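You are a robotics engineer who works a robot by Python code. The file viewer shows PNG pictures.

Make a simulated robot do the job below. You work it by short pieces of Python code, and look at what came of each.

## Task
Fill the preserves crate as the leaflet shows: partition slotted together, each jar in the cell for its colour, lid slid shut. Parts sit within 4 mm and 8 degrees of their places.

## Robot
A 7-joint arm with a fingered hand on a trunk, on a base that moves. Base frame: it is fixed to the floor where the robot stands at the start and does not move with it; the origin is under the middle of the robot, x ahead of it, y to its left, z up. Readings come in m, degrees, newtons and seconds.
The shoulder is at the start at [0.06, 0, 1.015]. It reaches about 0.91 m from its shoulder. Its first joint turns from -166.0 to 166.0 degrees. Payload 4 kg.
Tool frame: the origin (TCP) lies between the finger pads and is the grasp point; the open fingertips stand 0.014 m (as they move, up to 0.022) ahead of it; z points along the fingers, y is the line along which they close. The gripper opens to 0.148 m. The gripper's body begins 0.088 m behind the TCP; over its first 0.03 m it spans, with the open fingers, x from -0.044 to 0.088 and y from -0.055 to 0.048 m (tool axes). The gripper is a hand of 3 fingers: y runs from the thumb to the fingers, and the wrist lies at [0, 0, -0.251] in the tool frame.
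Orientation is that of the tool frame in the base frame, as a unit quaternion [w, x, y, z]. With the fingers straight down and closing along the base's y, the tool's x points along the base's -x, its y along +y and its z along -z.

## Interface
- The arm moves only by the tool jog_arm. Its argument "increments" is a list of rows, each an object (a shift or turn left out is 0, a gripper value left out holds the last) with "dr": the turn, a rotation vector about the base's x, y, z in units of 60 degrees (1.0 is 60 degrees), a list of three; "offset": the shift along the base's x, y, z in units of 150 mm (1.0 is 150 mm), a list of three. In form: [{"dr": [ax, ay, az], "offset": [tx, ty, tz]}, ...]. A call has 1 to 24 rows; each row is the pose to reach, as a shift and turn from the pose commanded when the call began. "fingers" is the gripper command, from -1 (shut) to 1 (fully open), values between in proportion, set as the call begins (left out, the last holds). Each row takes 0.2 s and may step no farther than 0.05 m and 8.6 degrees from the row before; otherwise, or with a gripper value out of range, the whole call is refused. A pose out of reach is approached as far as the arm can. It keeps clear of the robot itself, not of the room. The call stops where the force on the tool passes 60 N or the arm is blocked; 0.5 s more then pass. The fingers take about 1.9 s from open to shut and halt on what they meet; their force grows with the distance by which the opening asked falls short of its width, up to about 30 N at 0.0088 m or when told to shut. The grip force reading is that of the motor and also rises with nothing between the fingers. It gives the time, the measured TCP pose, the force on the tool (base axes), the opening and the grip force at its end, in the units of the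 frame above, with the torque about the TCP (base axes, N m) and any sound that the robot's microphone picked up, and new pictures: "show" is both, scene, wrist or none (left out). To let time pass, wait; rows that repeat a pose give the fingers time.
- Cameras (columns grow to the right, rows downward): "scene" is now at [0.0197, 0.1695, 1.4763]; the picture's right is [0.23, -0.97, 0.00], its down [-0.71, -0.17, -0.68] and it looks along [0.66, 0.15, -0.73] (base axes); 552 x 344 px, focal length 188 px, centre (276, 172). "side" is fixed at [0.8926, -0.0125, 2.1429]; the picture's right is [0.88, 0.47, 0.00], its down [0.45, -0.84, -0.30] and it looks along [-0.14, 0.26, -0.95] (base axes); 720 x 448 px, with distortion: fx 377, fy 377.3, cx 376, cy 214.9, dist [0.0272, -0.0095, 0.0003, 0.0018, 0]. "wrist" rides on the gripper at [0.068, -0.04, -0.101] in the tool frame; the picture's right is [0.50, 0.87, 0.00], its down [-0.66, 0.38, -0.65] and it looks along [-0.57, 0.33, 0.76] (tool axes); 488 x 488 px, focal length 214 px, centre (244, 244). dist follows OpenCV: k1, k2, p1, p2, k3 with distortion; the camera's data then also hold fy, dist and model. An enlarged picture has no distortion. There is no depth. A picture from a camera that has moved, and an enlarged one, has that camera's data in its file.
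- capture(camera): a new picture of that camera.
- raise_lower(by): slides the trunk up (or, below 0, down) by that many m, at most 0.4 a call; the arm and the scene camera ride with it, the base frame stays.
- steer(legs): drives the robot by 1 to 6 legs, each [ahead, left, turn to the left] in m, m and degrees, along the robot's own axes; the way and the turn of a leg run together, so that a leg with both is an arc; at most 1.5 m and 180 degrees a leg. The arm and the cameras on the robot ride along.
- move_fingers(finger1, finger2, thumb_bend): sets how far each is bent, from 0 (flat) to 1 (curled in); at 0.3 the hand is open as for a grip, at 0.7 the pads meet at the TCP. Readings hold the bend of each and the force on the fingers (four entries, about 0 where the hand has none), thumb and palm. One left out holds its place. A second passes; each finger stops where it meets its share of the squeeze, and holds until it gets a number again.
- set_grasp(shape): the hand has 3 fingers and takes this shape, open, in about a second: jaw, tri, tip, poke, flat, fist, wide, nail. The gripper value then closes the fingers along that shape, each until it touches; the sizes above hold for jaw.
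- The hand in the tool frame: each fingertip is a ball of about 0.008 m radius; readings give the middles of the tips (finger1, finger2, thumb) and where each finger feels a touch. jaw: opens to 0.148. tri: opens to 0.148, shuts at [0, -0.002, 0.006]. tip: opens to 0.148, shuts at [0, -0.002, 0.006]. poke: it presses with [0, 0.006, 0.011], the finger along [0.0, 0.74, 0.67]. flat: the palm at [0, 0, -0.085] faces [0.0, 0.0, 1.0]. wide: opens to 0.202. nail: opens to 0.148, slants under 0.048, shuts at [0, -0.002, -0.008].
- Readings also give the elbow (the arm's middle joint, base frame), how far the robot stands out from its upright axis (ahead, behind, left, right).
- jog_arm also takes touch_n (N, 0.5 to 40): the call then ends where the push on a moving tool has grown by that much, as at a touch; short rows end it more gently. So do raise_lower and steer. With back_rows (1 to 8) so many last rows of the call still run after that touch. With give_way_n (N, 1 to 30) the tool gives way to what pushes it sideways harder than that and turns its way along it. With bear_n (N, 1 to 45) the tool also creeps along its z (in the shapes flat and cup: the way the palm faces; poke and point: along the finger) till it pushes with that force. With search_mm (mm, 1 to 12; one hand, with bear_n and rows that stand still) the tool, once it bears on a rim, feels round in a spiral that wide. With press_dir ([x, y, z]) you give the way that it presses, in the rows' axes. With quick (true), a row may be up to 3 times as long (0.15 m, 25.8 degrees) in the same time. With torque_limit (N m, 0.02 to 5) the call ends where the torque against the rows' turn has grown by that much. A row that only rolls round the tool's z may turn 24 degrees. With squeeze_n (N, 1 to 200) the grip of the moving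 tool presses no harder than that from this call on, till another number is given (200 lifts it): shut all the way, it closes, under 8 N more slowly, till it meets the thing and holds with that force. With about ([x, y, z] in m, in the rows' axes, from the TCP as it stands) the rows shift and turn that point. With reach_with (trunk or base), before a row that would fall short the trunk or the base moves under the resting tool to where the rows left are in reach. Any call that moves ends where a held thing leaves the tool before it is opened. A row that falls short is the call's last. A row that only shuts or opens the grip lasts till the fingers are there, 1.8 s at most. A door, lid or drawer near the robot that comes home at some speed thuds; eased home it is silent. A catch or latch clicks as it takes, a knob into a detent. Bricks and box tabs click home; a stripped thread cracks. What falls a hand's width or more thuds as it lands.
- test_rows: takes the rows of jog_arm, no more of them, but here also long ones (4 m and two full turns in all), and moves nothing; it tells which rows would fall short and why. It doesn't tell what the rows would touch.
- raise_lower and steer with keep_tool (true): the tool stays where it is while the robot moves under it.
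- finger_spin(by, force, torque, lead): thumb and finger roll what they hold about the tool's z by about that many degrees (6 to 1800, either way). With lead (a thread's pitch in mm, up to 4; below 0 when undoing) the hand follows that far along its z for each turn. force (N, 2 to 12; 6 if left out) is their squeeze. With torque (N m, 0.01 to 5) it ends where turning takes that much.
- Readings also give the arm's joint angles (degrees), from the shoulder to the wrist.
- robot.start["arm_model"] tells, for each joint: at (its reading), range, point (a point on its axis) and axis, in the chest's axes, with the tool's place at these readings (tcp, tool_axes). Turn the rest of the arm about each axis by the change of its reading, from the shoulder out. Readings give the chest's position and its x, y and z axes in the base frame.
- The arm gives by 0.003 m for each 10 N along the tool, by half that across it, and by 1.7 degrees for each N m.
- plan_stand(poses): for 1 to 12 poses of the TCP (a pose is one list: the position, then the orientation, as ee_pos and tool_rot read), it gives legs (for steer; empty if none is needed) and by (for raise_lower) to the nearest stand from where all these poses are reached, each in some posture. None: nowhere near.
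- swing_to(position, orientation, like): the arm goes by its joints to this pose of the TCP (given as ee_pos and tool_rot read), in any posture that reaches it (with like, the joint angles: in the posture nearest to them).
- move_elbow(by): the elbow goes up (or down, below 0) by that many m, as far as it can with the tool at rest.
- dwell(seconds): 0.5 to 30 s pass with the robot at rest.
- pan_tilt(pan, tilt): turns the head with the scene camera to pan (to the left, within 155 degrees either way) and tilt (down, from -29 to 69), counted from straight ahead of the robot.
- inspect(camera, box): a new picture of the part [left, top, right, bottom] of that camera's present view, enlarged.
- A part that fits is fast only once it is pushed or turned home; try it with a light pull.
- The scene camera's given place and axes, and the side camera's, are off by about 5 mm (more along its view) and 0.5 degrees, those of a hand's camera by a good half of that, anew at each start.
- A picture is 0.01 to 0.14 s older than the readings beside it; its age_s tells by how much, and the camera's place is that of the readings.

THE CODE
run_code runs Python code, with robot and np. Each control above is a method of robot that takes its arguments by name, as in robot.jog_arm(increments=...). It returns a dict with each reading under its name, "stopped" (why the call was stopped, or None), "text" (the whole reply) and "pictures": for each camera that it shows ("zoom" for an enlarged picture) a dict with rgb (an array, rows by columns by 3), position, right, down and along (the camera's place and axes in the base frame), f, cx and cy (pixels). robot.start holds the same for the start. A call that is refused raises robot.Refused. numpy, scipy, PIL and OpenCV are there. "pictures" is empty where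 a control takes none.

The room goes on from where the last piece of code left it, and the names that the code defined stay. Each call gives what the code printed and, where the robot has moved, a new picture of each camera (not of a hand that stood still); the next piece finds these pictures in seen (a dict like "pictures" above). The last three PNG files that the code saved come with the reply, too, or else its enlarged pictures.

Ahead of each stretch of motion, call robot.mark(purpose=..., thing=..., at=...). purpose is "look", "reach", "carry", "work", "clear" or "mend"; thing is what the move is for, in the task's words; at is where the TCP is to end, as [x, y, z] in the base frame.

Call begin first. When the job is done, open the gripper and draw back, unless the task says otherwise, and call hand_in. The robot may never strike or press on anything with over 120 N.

Request:
begin()

```text
The code runs in /workdir/runs/start0.
time: 0.0
ee_pos: [0.2895, -0.27, 1.1289]
tool_rot: [0.0, 0.0, 1.0, 0.0]
force: [-0.2, 0.3, 0.3]
wrist_torque: [-0.05, 0.0, 0.01]
finger_gap: 0.1478
grip_force: 0.0
shape: jaw
bend: [0.3, 0.3, 0.3]
finger forces: [0.1, 0.0, 0.0, 0.0, 0.0, 0.1]
fingertips: [[0.0712, 0.0409, 0.0062], [-0.0711, 0.0408, 0.0061], [-0.0002, -0.082, 0.0055]]
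joint angles: [-15.8, -2.5, -63.3, 92.9, -2.2, 88.3, -137.4]
elbow: [0.0707, -0.0311, 1.3528]
trunk travel left (down, up): [-0.45, 0.14]
robot x, y, heading: [0.0004, 0.003, 0.1]
stands out: [0.372, 0.285, 0.34, 0.361]
chest position: [-0.0007, 0.0003, 1.0147]
chest axes: [[1.0, 0.0, 0.0], [0.0, 1.0, 0.0], [0.0, 0.0, 1.0]]
head pan, tilt: [13.1, 47.2]
at 0 s; pictures: scene, wrist, side
```

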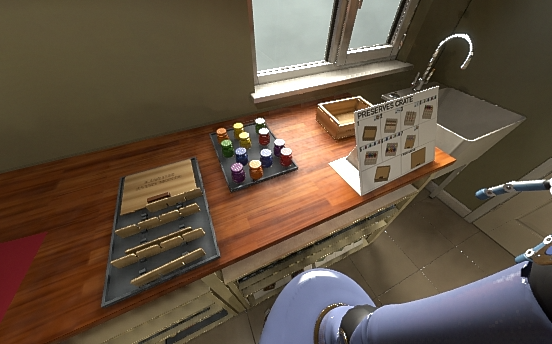

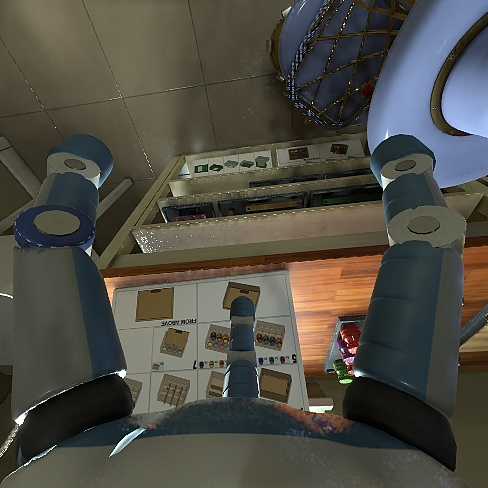

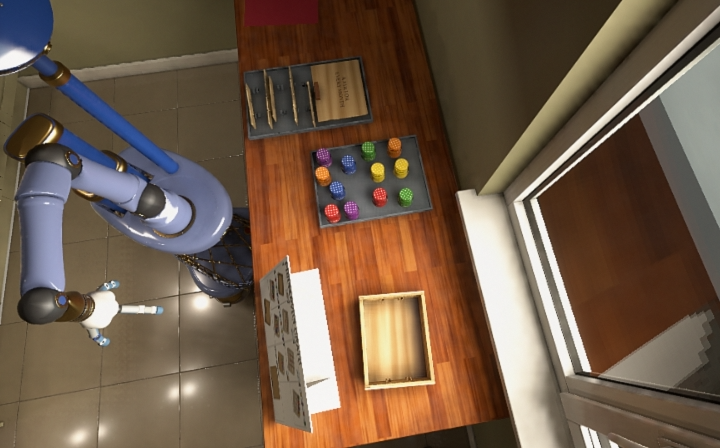

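```python
print(robot.start.keys())
print(robot.start['arm_model'])
from PIL import Image
def sv(p,name):
    Image.fromarray(np.asarray(p['rgb']).astype(np.uint8)).save(name)
r=robot.inspect(camera='scene',box=[345,80,450,200]); print(r['text']); sv(r['pictures']['zoom'],'leaf.png'); print({k:v for k,v in r['pictures']['zoom'].items() if k!='rgb'}, r['pictures']['zoom']['rgb'].shape)
r=robot.inspect(camera='wrist',box=[100,265,310,420]); sv(r['pictures']['zoom'],'leaf2.png')
r=robot.inspect(camera='scene',box=[90,150,230,310]); sv(r['pictures']['zoom'],'tray.png')
```

```text
dict_keys(['stopped', 'text', 'time', 'ee_pos', 'tool_rot', 'force', 'wrist_torque', 'finger_gap', 'grip_force', 'shape', 'bend', 'finger forces', 'fingertips', 'joint angles', 'elbow', 'trunk travel left (down, up)', 'robot x, y, heading', 'stands out', 'chest position', 'chest axes', 'head pan, tilt', 'pictures', 'arm_model'])
{'at': [-15.77, -2.47, -63.26, 92.87, -2.2, 88.26, -137.4], 'range': [[-164.0, 164.0], [-84.0, 118.0], [-147.0, 147.0], [2.0, 147.0], [-164.0, 164.0], [-115.0, 115.0], [-172.0, 172.0]], 'point': [[0.06, 0.0, -0.1617], [0.06, 0.0, 0.0002], [0.0558, -0.0012, 0.1011], [0.0707, -0.0309, 0.3372], [0.1405, -0.1088, 0.3705], [0.2893, -0.2706, 0.3637], [0.2893, -0.2705, 0.2937]], 'axis': [[0.0, 0.0, -1.0], [-0.2718, 0.9623, 0.0], [-0.0414, -0.0117, 0.9991], [0.7363, 0.6756, 0.0384], [0.6766, -0.7357, -0.0307], [0.736, 0.6769, 0.0001], [-0.0002, 0.0002, -1.0]], 'slides': [False, False, False, False, False, False, False], 'tcp': [0.2892, -0.2705, 0.113], 'tool_axes': [[-1.0, -0.0001, 0.0002], [-0.0001, 1.0, 0.0002], [-0.0002, 0.0002, -1.0]]}
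2.87 times; it has an f, cx and cy of its own
{'position': array([0.0197, 0.1695, 1.4763]), 'right': array([ 0.2267, -0.974 ,  0.    ]), 'down': array([-0.7149, -0.1664, -0.6792]), 'along': array([ 0.6615,  0.154 , -0.734 ]), 'f': 537.4, 'cx': -72.3, 'cy': 263.7, 'age_s': 0.121} (344, 552, 3)
at 0 s; pictures: leaf.png, leaf2.png, tray.png
```

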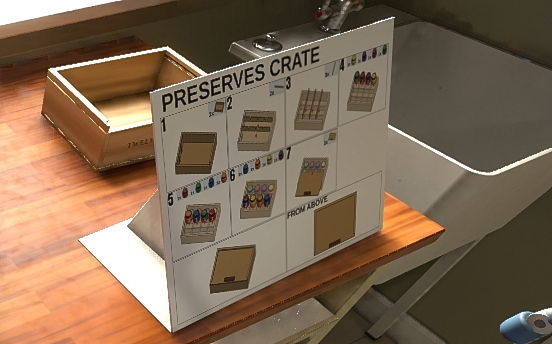

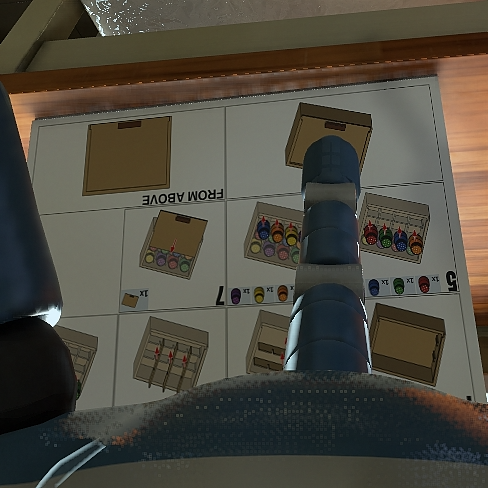

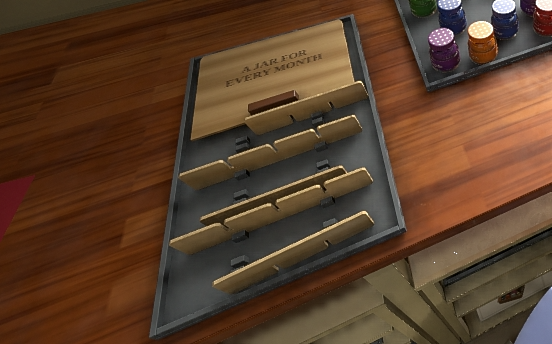

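```python
def zoom(cam,box,name=None,scale=2):
    r=robot.inspect(camera=cam,box=box); p=r['pictures']['zoom']
    if name:
        im=Image.fromarray(np.asarray(p['rgb']).astype(np.uint8))
        if scale!=1: im=im.resize((int(im.width*scale),int(im.height*scale)),Image.LANCZOS)
        im.save(name)
    return p
p=zoom('scene',[352,100,400,145],'a.png');print(p['f'])
p=zoom('scene',[392,90,442,135],'b.png')
p=zoom('scene',[355,130,425,175],'c.png')
```

```text
1433.2
at 0 s; pictures: a.png, b.png, c.png
```

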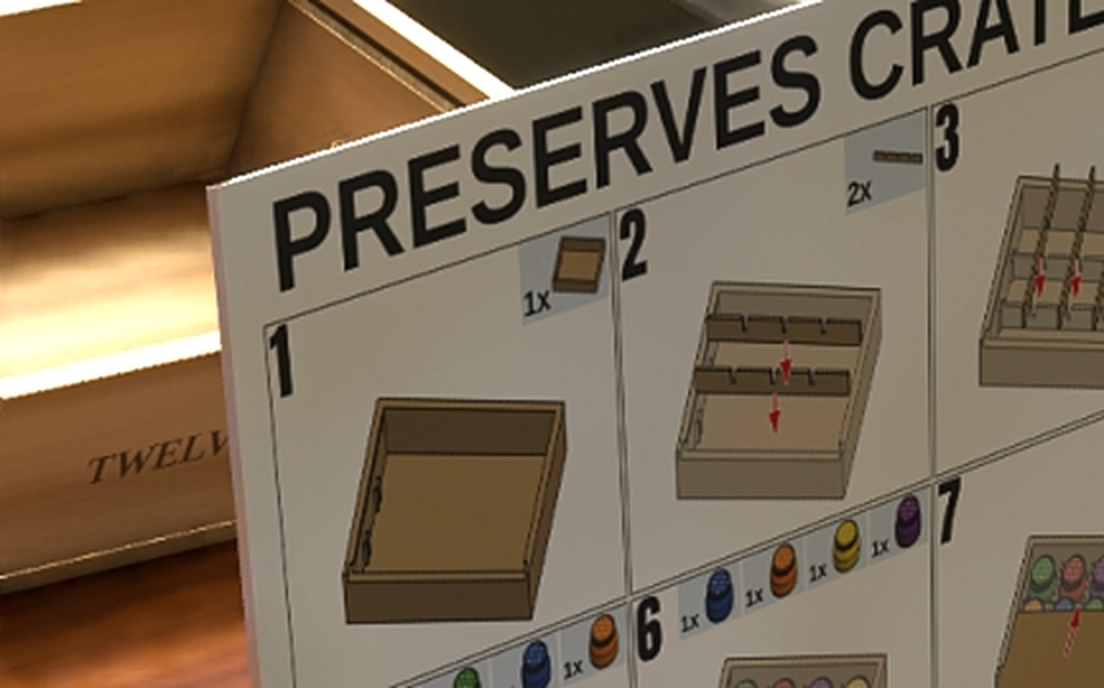

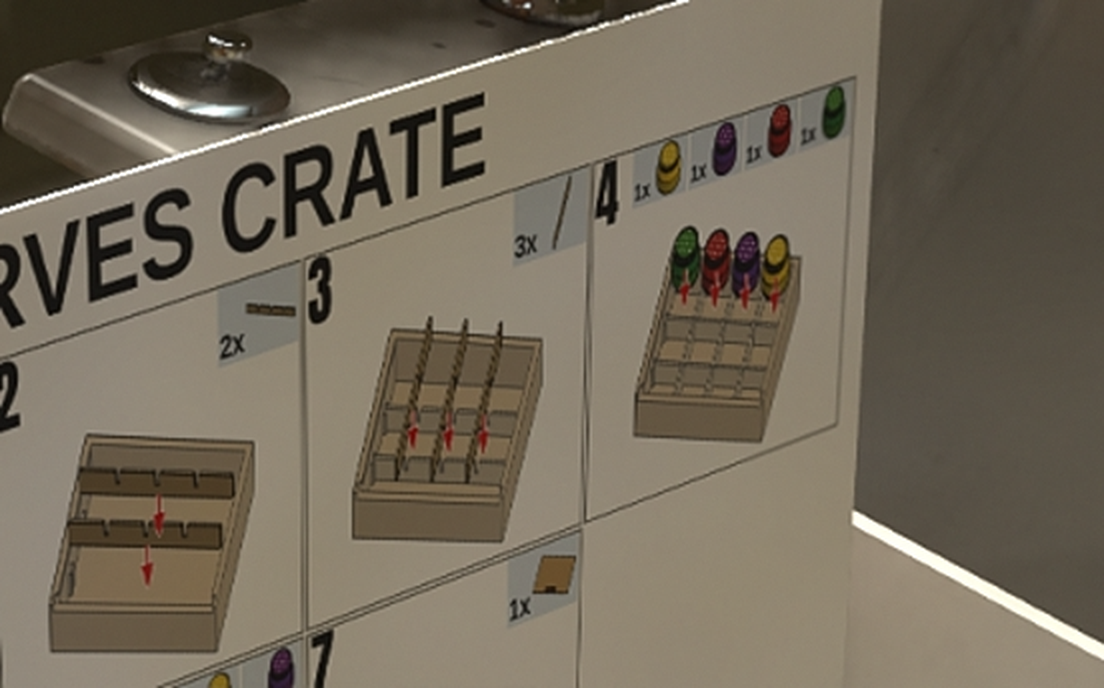

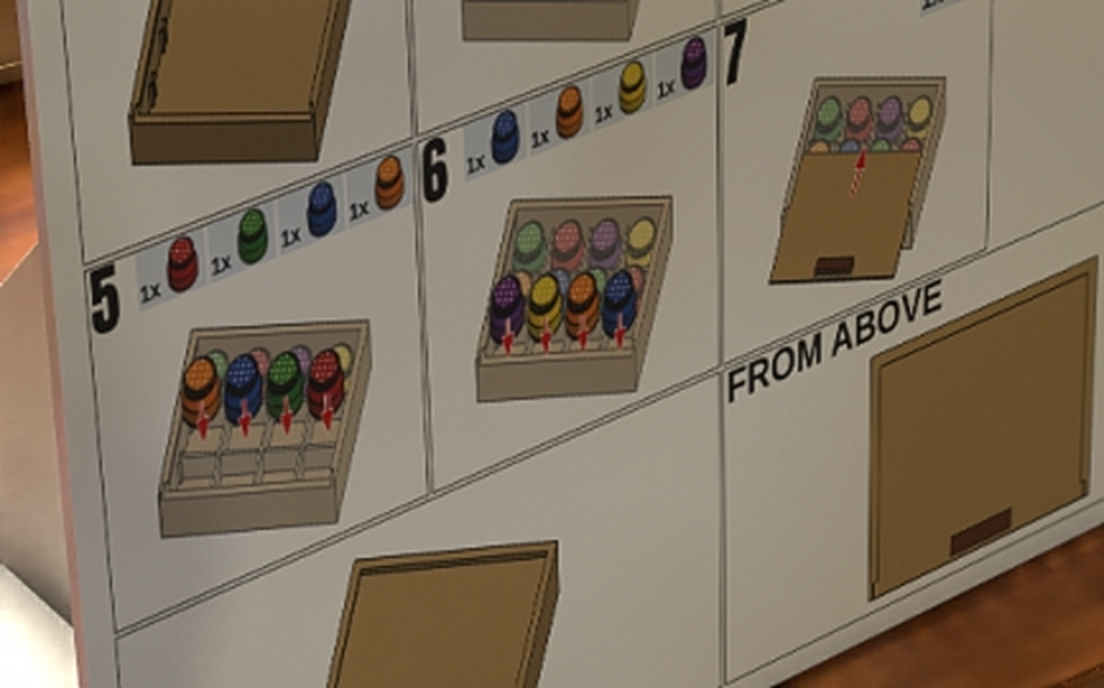

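```python
p=zoom('side',[340,280,455,400],'a.png',1.5);print({k:v for k,v in p.items() if k!='rgb'},p['rgb'].shape)
p=zoom('side',[235,45,385,145],'b.png',1.7)
p=zoom('side',[300,125,440,235],'c.png',1.7)
```

```text
{'position': array([ 0.8926, -0.0125,  2.1429]), 'right': array([0.8816, 0.472 , 0.    ]), 'down': array([ 0.4507, -0.8419, -0.2967]), 'along': array([-0.14  ,  0.2616, -0.955 ]), 'f': 1426.6, 'cx': 279.1, 'cy': -245.5, 'age_s': 0.121} (450, 720, 3)
at 0 s; pictures: a.png, b.png, c.png
```

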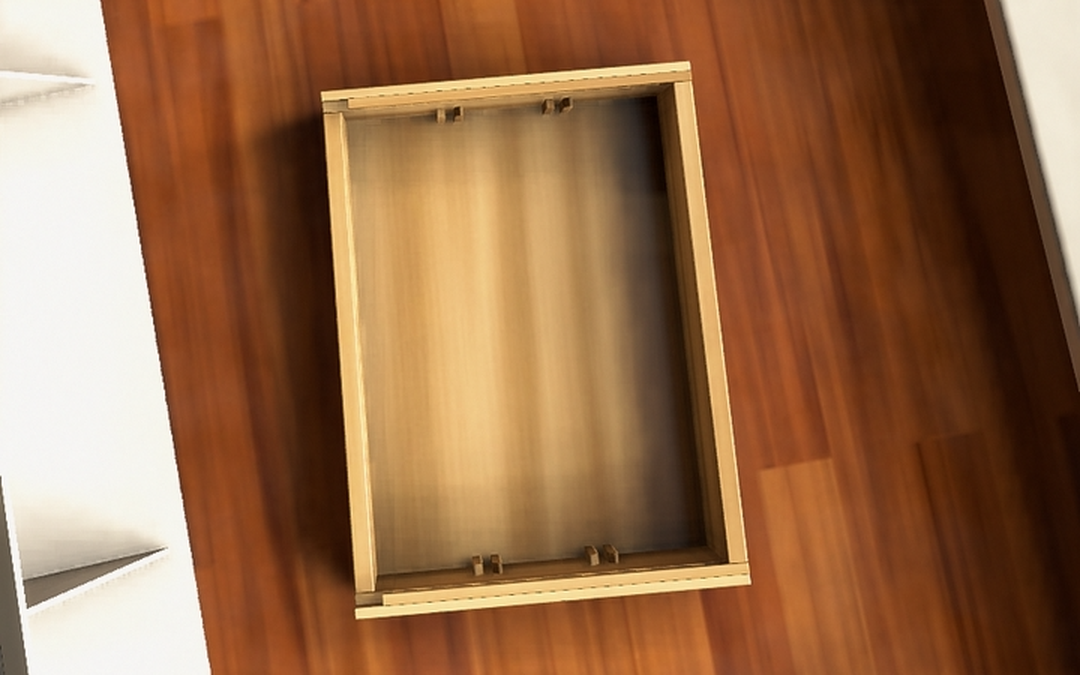

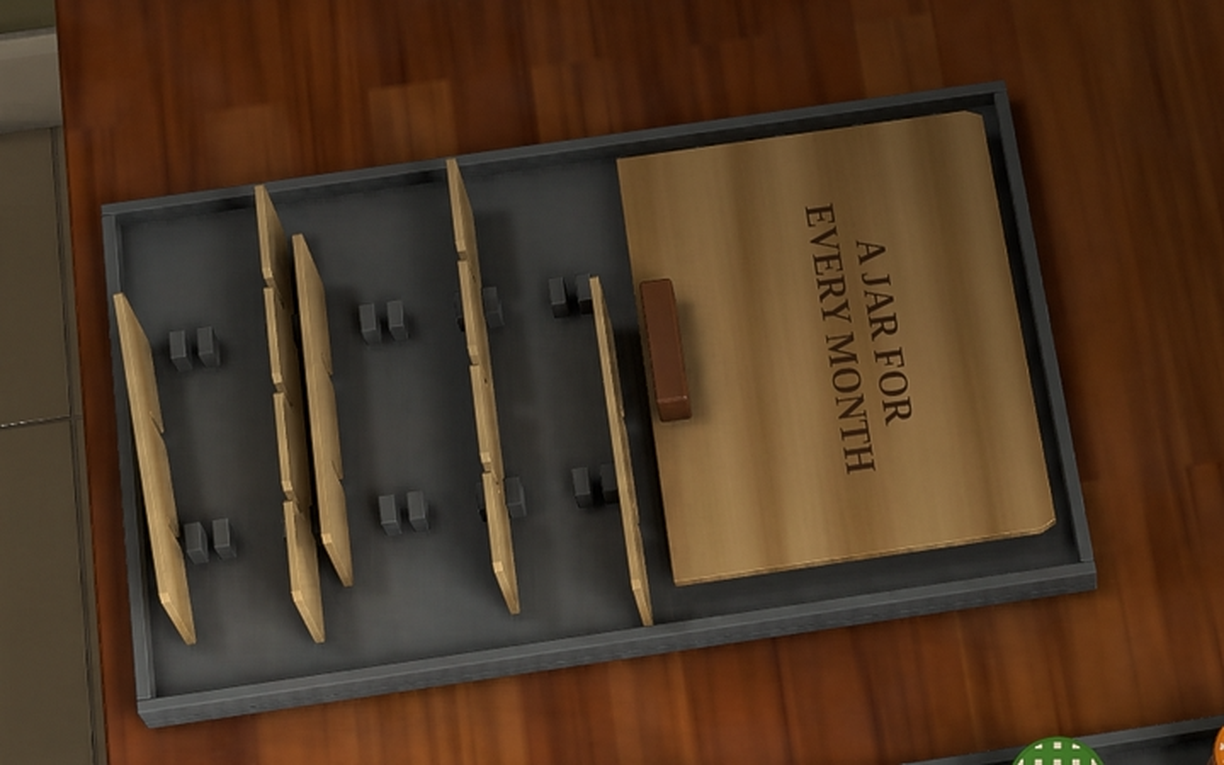

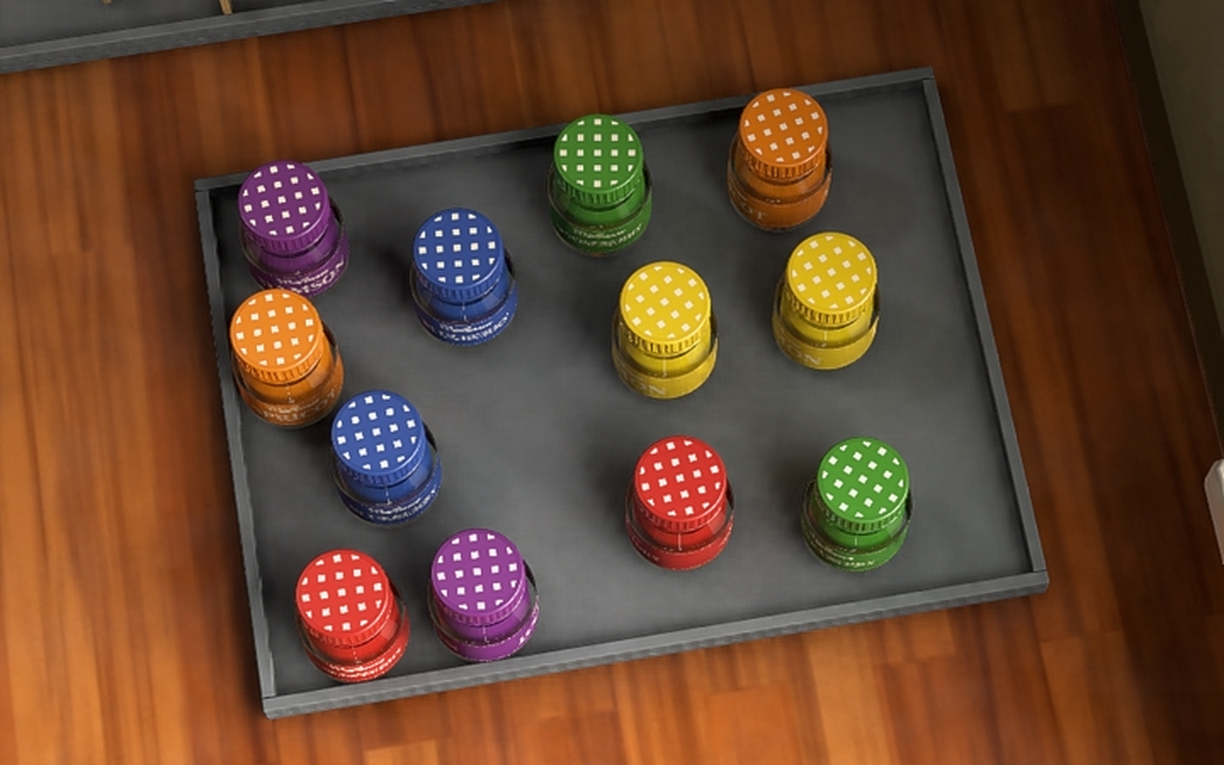

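```python
p=zoom('scene',[100,225,215,300],'a.png',2)
p=zoom('scene',[110,180,210,245],'b.png',2)
p=zoom('side',[240,62,325,135],'c.png',1.7)
```

```text
at 0 s; pictures: a.png, b.png, c.png
```

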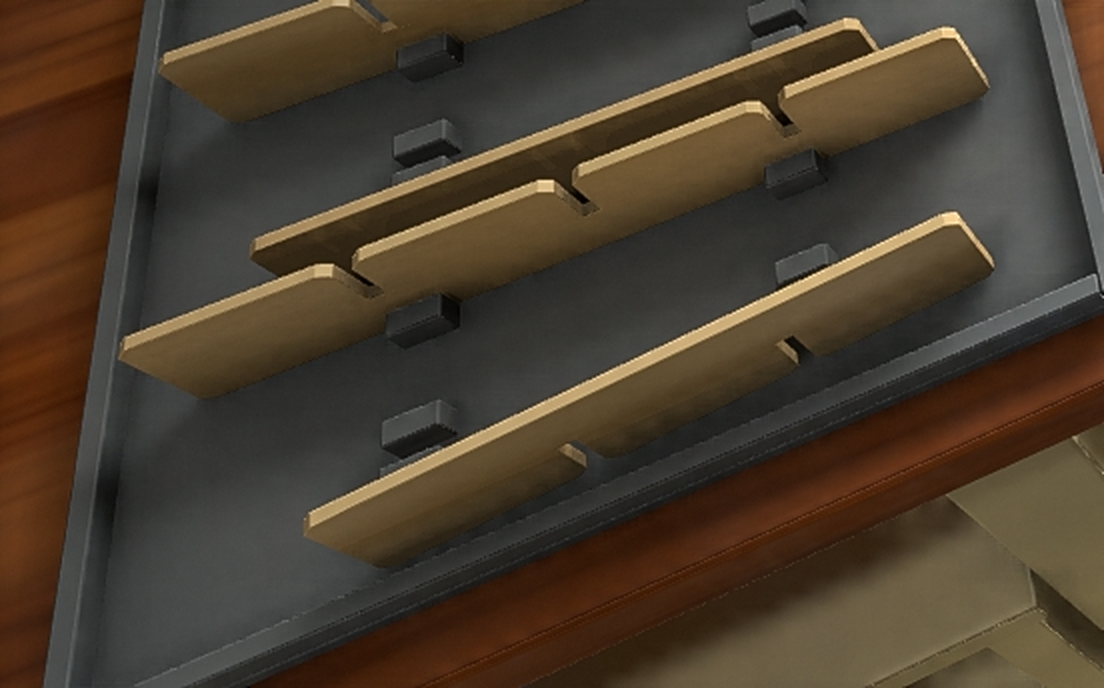

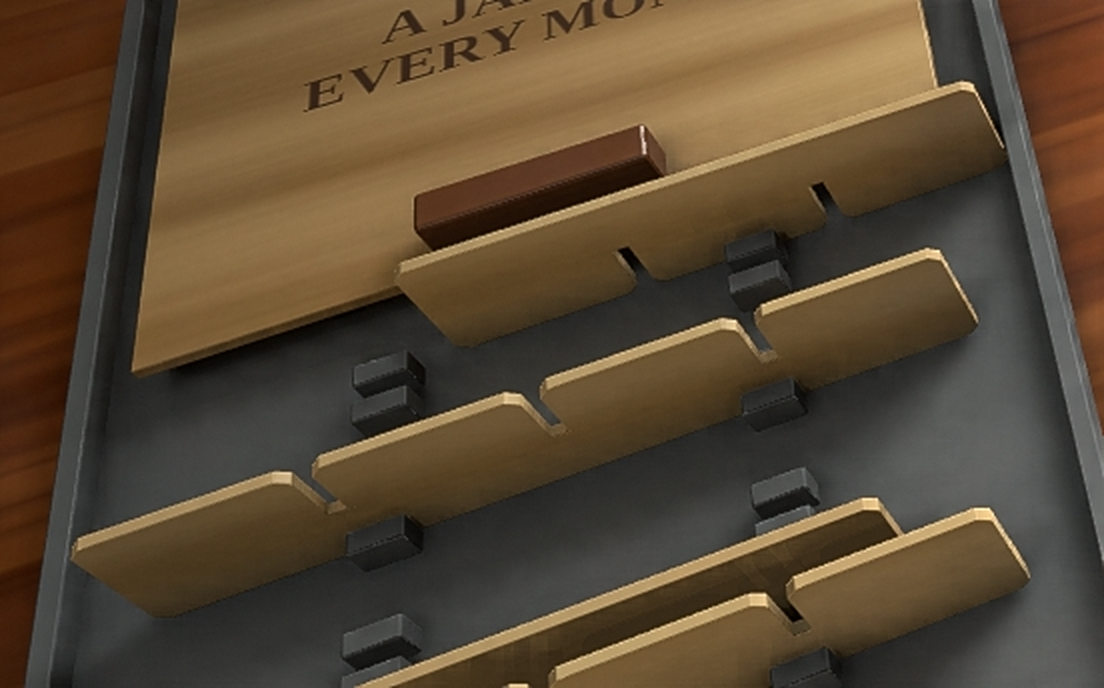

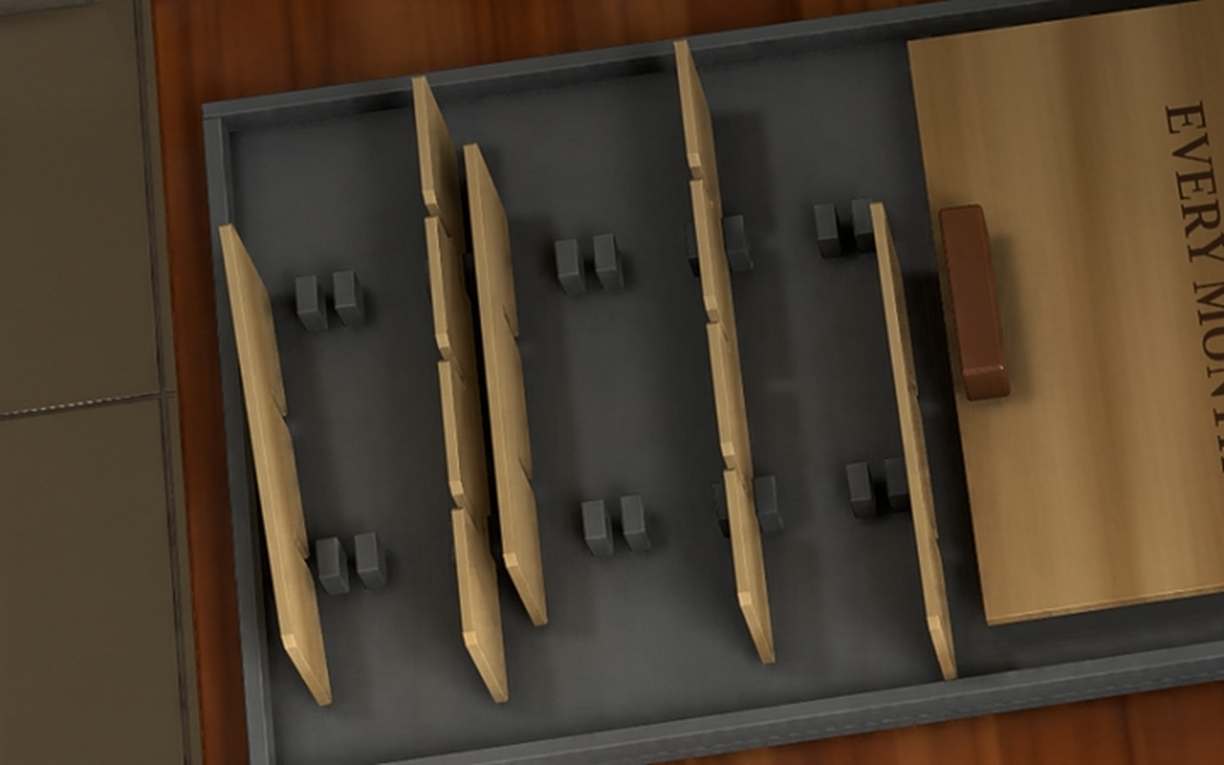

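```python
import cv2
def ray(p,u,v):
    if 'dist' in p and p['dist'] is not None:
        K=np.array([[p['f'],0,p['cx']],[0,p.get('fy',p['f']),p['cy']],[0,0,1]],float)
        x,y=cv2.undistortPoints(np.array([[[u,v]]],float),K,np.array(p['dist'],float))[0,0]
    else: x,y=(u-p['cx'])/p['f'],(v-p['cy'])/p['f']
    d=np.array(p['along'])+x*np.array(p['right'])+y*np.array(p['down'])
    return np.array(p['position'],float),d/np.linalg.norm(d)
def onz(p,u,v,z):
    o,d=ray(p,u,v); return o+d*(z-o[2])/d[2]
def tri(*rays):
    A=np.zeros((3,3));b=np.zeros(3)
    for o,d in rays:
        M=np.eye(3)-np.outer(d,d);A+=M;b+=M@o
    x=np.linalg.solve(A,b)
    return x,[float(np.linalg.norm(np.cross(x-o,d))) for o,d in rays]
def proj(p,X):
    d=np.array(X)-np.array(p['position']); z=d@np.array(p['along'])
    return np.array([p['cx']+p['f']*(d@np.array(p['right']))/z,p['cy']+p['f']*(d@np.array(p['down']))/z])
np.set_printoptions(precision=4,suppress=True)
sA=zoom('scene',[100,225,215,300]); sB=zoom('scene',[110,180,210,245]); dC=zoom('side',[240,62,325,135])
def T(p1,s1,uv1,p2,s2,uv2,name):
    x,e=tri(ray(p1,uv1[0]/s1,uv1[1]/s1),ray(p2,uv2[0]/s2,uv2[1]/s2)); print(name,x,np.round(e,4)); return x
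T(sA,2,(308,515),dC,1.7,(227,227),'S1 top far')
T(sA,2,(948,213),dC,1.7,(289,637),'S1 top near')
T(sA,2,(993,266),dC,1.7,(324,703),'S1 bot near')
T(sA,2,(123,343),dC,1.7,(420,78),'L1 top far')
T(sA,2,(946,29),dC,1.7,(469,635),'L1 top near')
T(sA,2,(988,85),dC,1.7,(501,700),'L1 bot near')
T(sA,2,(254,241),dC,1.7,(470,146),'S2 top far')
T(sA,2,(850,19),dC,1.7,(510,557),'S2 top near')
T(sB,2,(76,541),dC,1.7,(681,42),'L2 top far')
T(sB,2,(930,250),dC,1.7,(744,596),'L2 top near')
T(sB,2,(977,323),dC,1.7,(768,661),'L2 bot near')
T(sB,2,(399,265),dC,1.7,(877,204),'S3 top far')
T(sB,2,(963,84),dC,1.7,(934,620),'S3 top near')
T(sB,2,(1003,148),dC,1.7,(950,678),'S3 bot near')
T(sB,2,(133,371),dC,1.7,(908,41),'lid corner')
p=zoom('scene',[312,88,382,145],'a.png',2); sCr=p
p=zoom('scene',[205,112,302,195],'b.png',2); sJ=p
```

```text
S1 top far [0.0532 0.5377 0.9549] [0.0052 0.0052]
S1 top near [0.1644 0.4115 0.954 ] [0.0045 0.0045]
S1 bot near [0.1641 0.41   0.9115] [0.0041 0.0041]
L1 top far [0.0784 0.6216 0.9546] [0.0048 0.0048]
L1 top near [0.2179 0.4409 0.9543] [0.0046 0.0046]
L1 bot near [0.2184 0.4397 0.9124] [0.004 0.004]
S2 top far [0.1107 0.6055 0.956 ] [0.005 0.005]
S2 top near [0.2138 0.4726 0.9548] [0.0045 0.0045]
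L2 top far [0.153  0.6777 0.9561] [0.0048 0.0048]
L2 top near [0.2922 0.4976 0.9549] [0.0048 0.0048]
L2 bot near [0.2924 0.4966 0.9126] [0.0039 0.0039]
S3 top far [0.2503 0.6526 0.9558] [0.0047 0.0047]
S3 top near [0.3537 0.5204 0.9544] [0.0047 0.0047]
S3 bot near [0.3546 0.5185 0.9184] [0.004 0.004]
lid corner [0.2101 0.7315 0.9298] [0.0041 0.0041]
at 0 s; pictures: a.png, b.png
```

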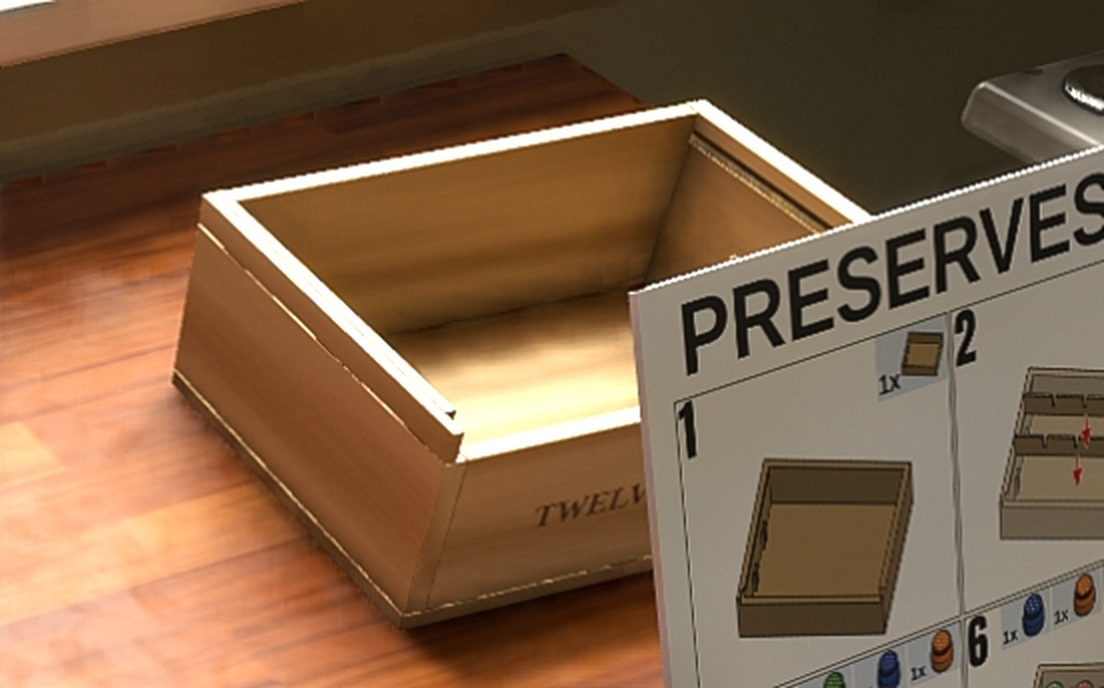

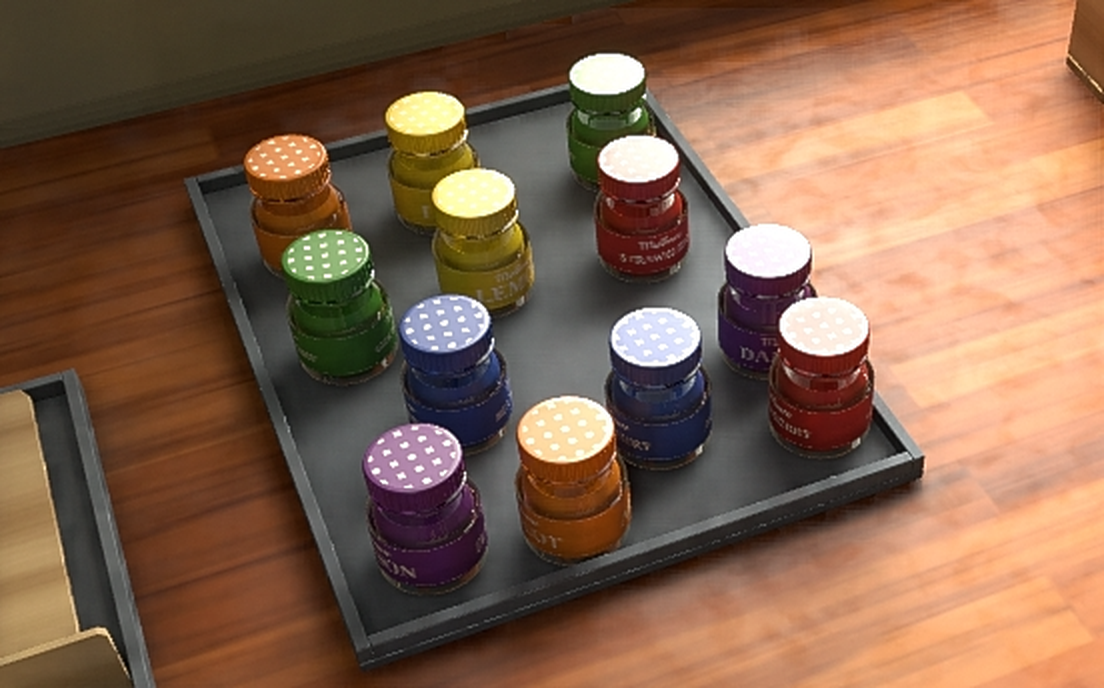

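```python
dJ=zoom('side',[300,125,440,235]); dCr=zoom('side',[340,280,455,400])
J={}
for n,a,b in [('purpleA',(413,457),(282,198)),('orangeA',(565,429),(275,327)),('blueA',(445,323),(457,246)),('blueB',(655,338),(377,430)),('redA',(824,324),(342,590)),('purpleB',(768,251),(476,569)),('greenA',(326,255),(598,151)),('orangeB',(286,158),(783,126)),('yellowA',(473,193),(665,300)),('yellowB',(425,113),(831,271)),('redB',(638,159),(680,475)),('greenB',(607,74),(862,477))]:
    J[n]=T(sJ,2,a,dJ,1.7,b,n)
T(sJ,2,(360,652),dJ,1.7,(195,181),'jtray c1')
T(sJ,2,(922,458),dJ,1.7,(263,699),'jtray c2')
T(sJ,2,(922,476),dJ,1.7,(267,718),'jtray c2 bottom')
T(sJ,2,(185,179),dJ,1.7,(932,68),'jtray c3')
T(sCr,2,(203,194),dCr,1.5,(690,62),'crate back left top')
T(sCr,2,(700,99),dCr,1.5,(750,583),'crate back right top')
T(sCr,2,(457,436),dCr,1.5,(321,93),'crate front left top')
dL=zoom('side',[250,245,350,440],'a.png',1.7)
sL=zoom('scene',[320,80,460,205],'b.png',2)
```

```text
purpleA [0.4578 0.4169 0.9792] [0.0037 0.0037]
orangeA [0.49   0.3563 0.9793] [0.0036 0.0036]
blueA [0.5461 0.4346 0.9799] [0.0036 0.0036]
blueB [0.5598 0.3333 0.9789] [0.0034 0.0034]
redA [0.5862 0.2557 0.9808] [0.0033 0.0033]
purpleB [0.6359 0.2943 0.9802] [0.0033 0.0033]
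greenA [0.5819 0.5118 0.9799] [0.0036 0.0036]
orangeB [0.6556 0.5671 0.9796] [0.0036 0.0036]
yellowA [0.6486 0.4571 0.9797] [0.0036 0.0036]
yellowB [0.7123 0.5083 0.9805] [0.0037 0.0037]
redB [0.6977 0.3804 0.9803] [0.0032 0.0032]
greenB [0.7738 0.4201 0.9807] [0.0034 0.0034]
jtray c1 [0.3911 0.426  0.9193] [0.0036 0.0036]
jtray c2 [0.5652 0.2014 0.9224] [0.0016 0.0016]
jtray c2 bottom [0.5677 0.1986 0.9067] [0.0034 0.0034]
jtray c3 [0.6966 0.6633 0.9213] [0.0042 0.0042]
crate back left top [0.9631 0.162  1.0018] [0.0033 0.0033]
crate back right top [ 1.0995 -0.0508  1.0041] [0.0032 0.0032]
crate front left top [0.7999 0.0556 1.0008] [0.0024 0.0024]
at 0 s; pictures: a.png, b.png
```

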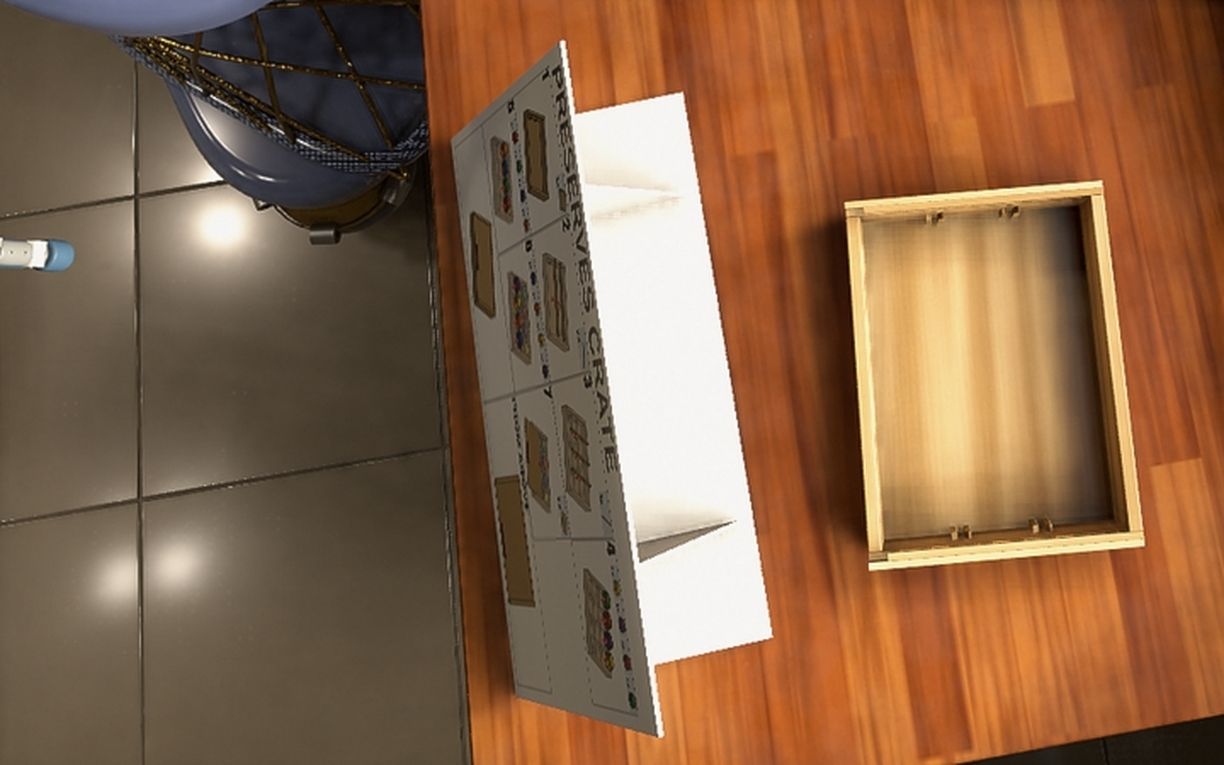

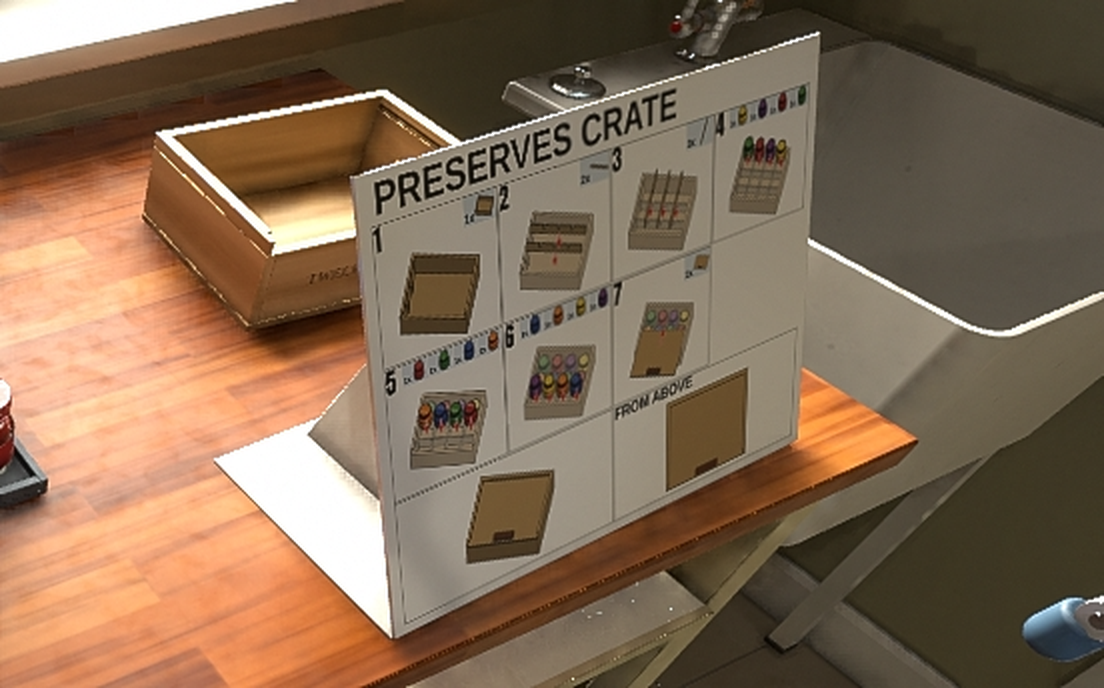

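```python
T(sL,2,(353,177),dL,1.7,(562,41),'leaf top left')
T(sL,2,(818,32),dL,1.7,(660,737),'leaf top right')
T(sL,2,(394,637),dL,1.7,(451,141),'leaf bot left')
T(sL,2,(796,442),dL,1.7,(516,695),'leaf bot right')
T(sL,2,(215,459),dL,1.7,(683,93),'leaf foot left')
S=robot.capture(camera='side')['pictures']['side']; print({k:v for k,v in S.items() if k!='rgb'})
for uv in [(235,10),(243,120),(253,280),(263,440),(508,415),(415,5),(455,190)]:
    print(uv,onz(S,*uv,0.906))
for uv in [(321,93),(690,62),(750,583),(356,617)]:
    print(onz(dCr,uv[0]/1.5,uv[1]/1.5,1.002))
Image.fromarray(S['rgb']).resize((1440,896),Image.LANCZOS).save('a.png')
sc=robot.capture(camera='scene')['pictures']['scene']
Image.fromarray(sc['rgb']).resize((1380,860),Image.LANCZOS).save('b.png')
```

```text
leaf top left [0.5992 0.0502 1.1714] [0.0031 0.0031]
leaf top right [ 0.8666 -0.2695  1.1755] [0.0015 0.0015]
leaf bot left [ 0.4846 -0.0475  0.9102] [0.0029 0.0029]
leaf bot right [ 0.7512 -0.3673  0.9127] [0.0004 0.0004]
leaf foot left [0.6313 0.0761 0.9089] [0.0026 0.0026]
{'position': array([ 0.8926, -0.0125,  2.1429]), 'right': array([0.8816, 0.472 , 0.    ]), 'down': array([ 0.4507, -0.8419, -0.2967]), 'along': array([-0.14  ,  0.2616, -0.955 ]), 'f': 377.0, 'cx': 376.0, 'cy': 214.9, 'fy': 377.3, 'dist': array([ 0.0272, -0.0095,  0.0003,  0.0018,  0.    ]), 'model': 'radial', 'age_s': 0.121}
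(235, 10) [-0.2126  0.8271  0.906 ]
(243, 120) [0.1014 0.4181 0.906 ]
(253, 280) [ 0.4628 -0.058   0.906 ]
(263, 440) [ 0.7436 -0.4244  0.906 ]
(508, 415) [ 1.3394 -0.0313  0.906 ]
(415, 5) [0.4254 1.1986 0.906 ]
(455, 190) [0.9119 0.5372 0.906 ]
[0.7996 0.0531 1.002 ]
[0.9628 0.1586 1.002 ]
[ 1.0992 -0.054   1.002 ]
[ 0.9362 -0.1587  1.002 ]
at 0 s; pictures: a.png, b.png
```

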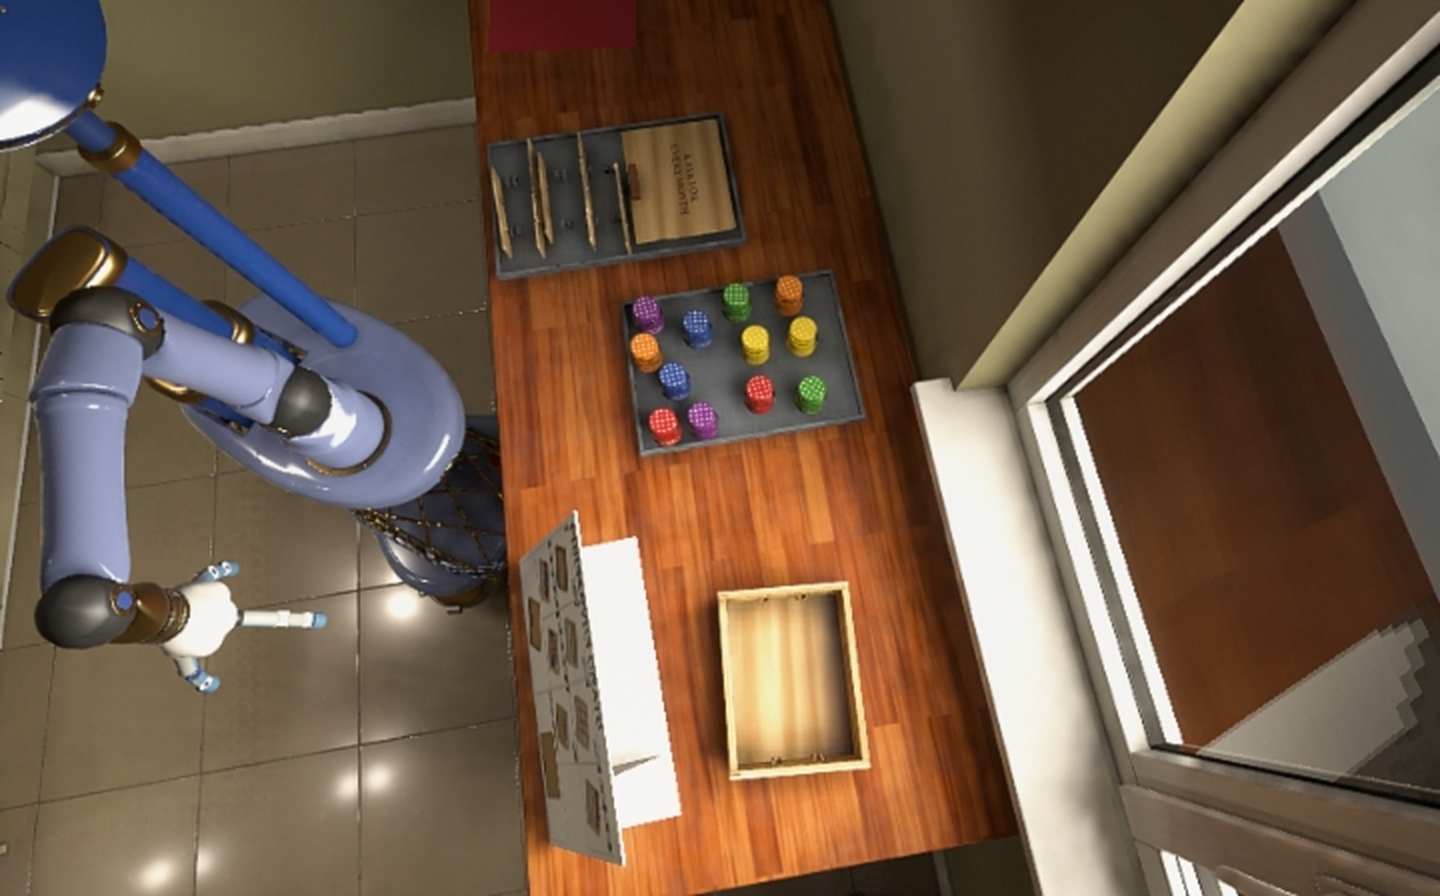

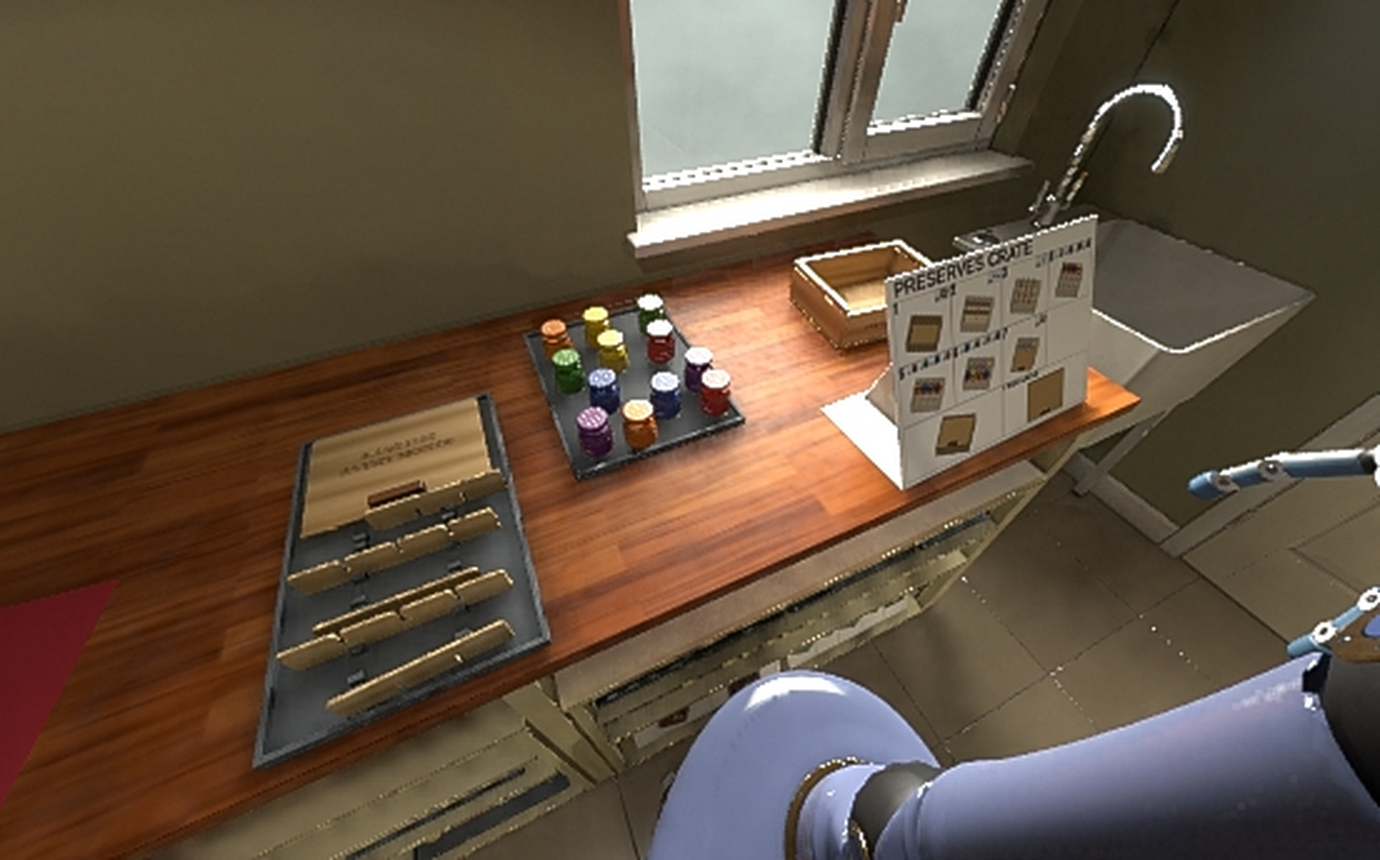

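```python
dB=zoom('side',[90,130,290,320],'a.png',1.7)
W=robot.capture(camera='wrist')['pictures']['wrist']; print({k:v for k,v in W.items() if k!='rgb'})
wB=zoom('wrist',[200,0,488,230],'b.png',2)
from scipy.spatial.transform import Rotation as Rot
def quat(R):
    x,y,z,w=Rot.from_matrix(R).as_quat(); return [float(w),float(x),float(y),float(z)]
def mat(q): return Rot.from_quat([q[1],q[2],q[3],q[0]]).as_matrix()
def Rdown(yaw_deg):
    # tool y along the horizontal direction yaw_deg, z down
    a=np.radians(yaw_deg); y=np.array([np.cos(a),np.sin(a),0]); z=np.array([0,0,-1.]); return np.c_[np.cross(y,z),y,z]
for P in ([0.95,0,0.97],[1.0,0.03,0.97],[1.04,-0.04,0.97]):
    r=robot.plan_stand(poses=[list(P)+quat(Rdown(33))]); print(P,r['text'])
```

```text
{'position': array([ 0.2211, -0.3094,  1.2294]), 'right': array([-0.4999,  0.8661, -0.0009]), 'down': array([0.6542, 0.3782, 0.6549]), 'along': array([ 0.5676,  0.3267, -0.7557]), 'f': 214.1, 'cx': 244.0, 'cy': 244.0, 'age_s': 0.111}
[0.95, 0, 0.97] legs: [[0.45, -0.45, 0.0], [0.0, 0.0, 30.0]]
by: 0.1
[1.0, 0.03, 0.97] legs: None
by: None
[1.04, -0.04, 0.97] legs: None
by: None
at 0 s; pictures: scene, wrist, side, a.png, b.png
```

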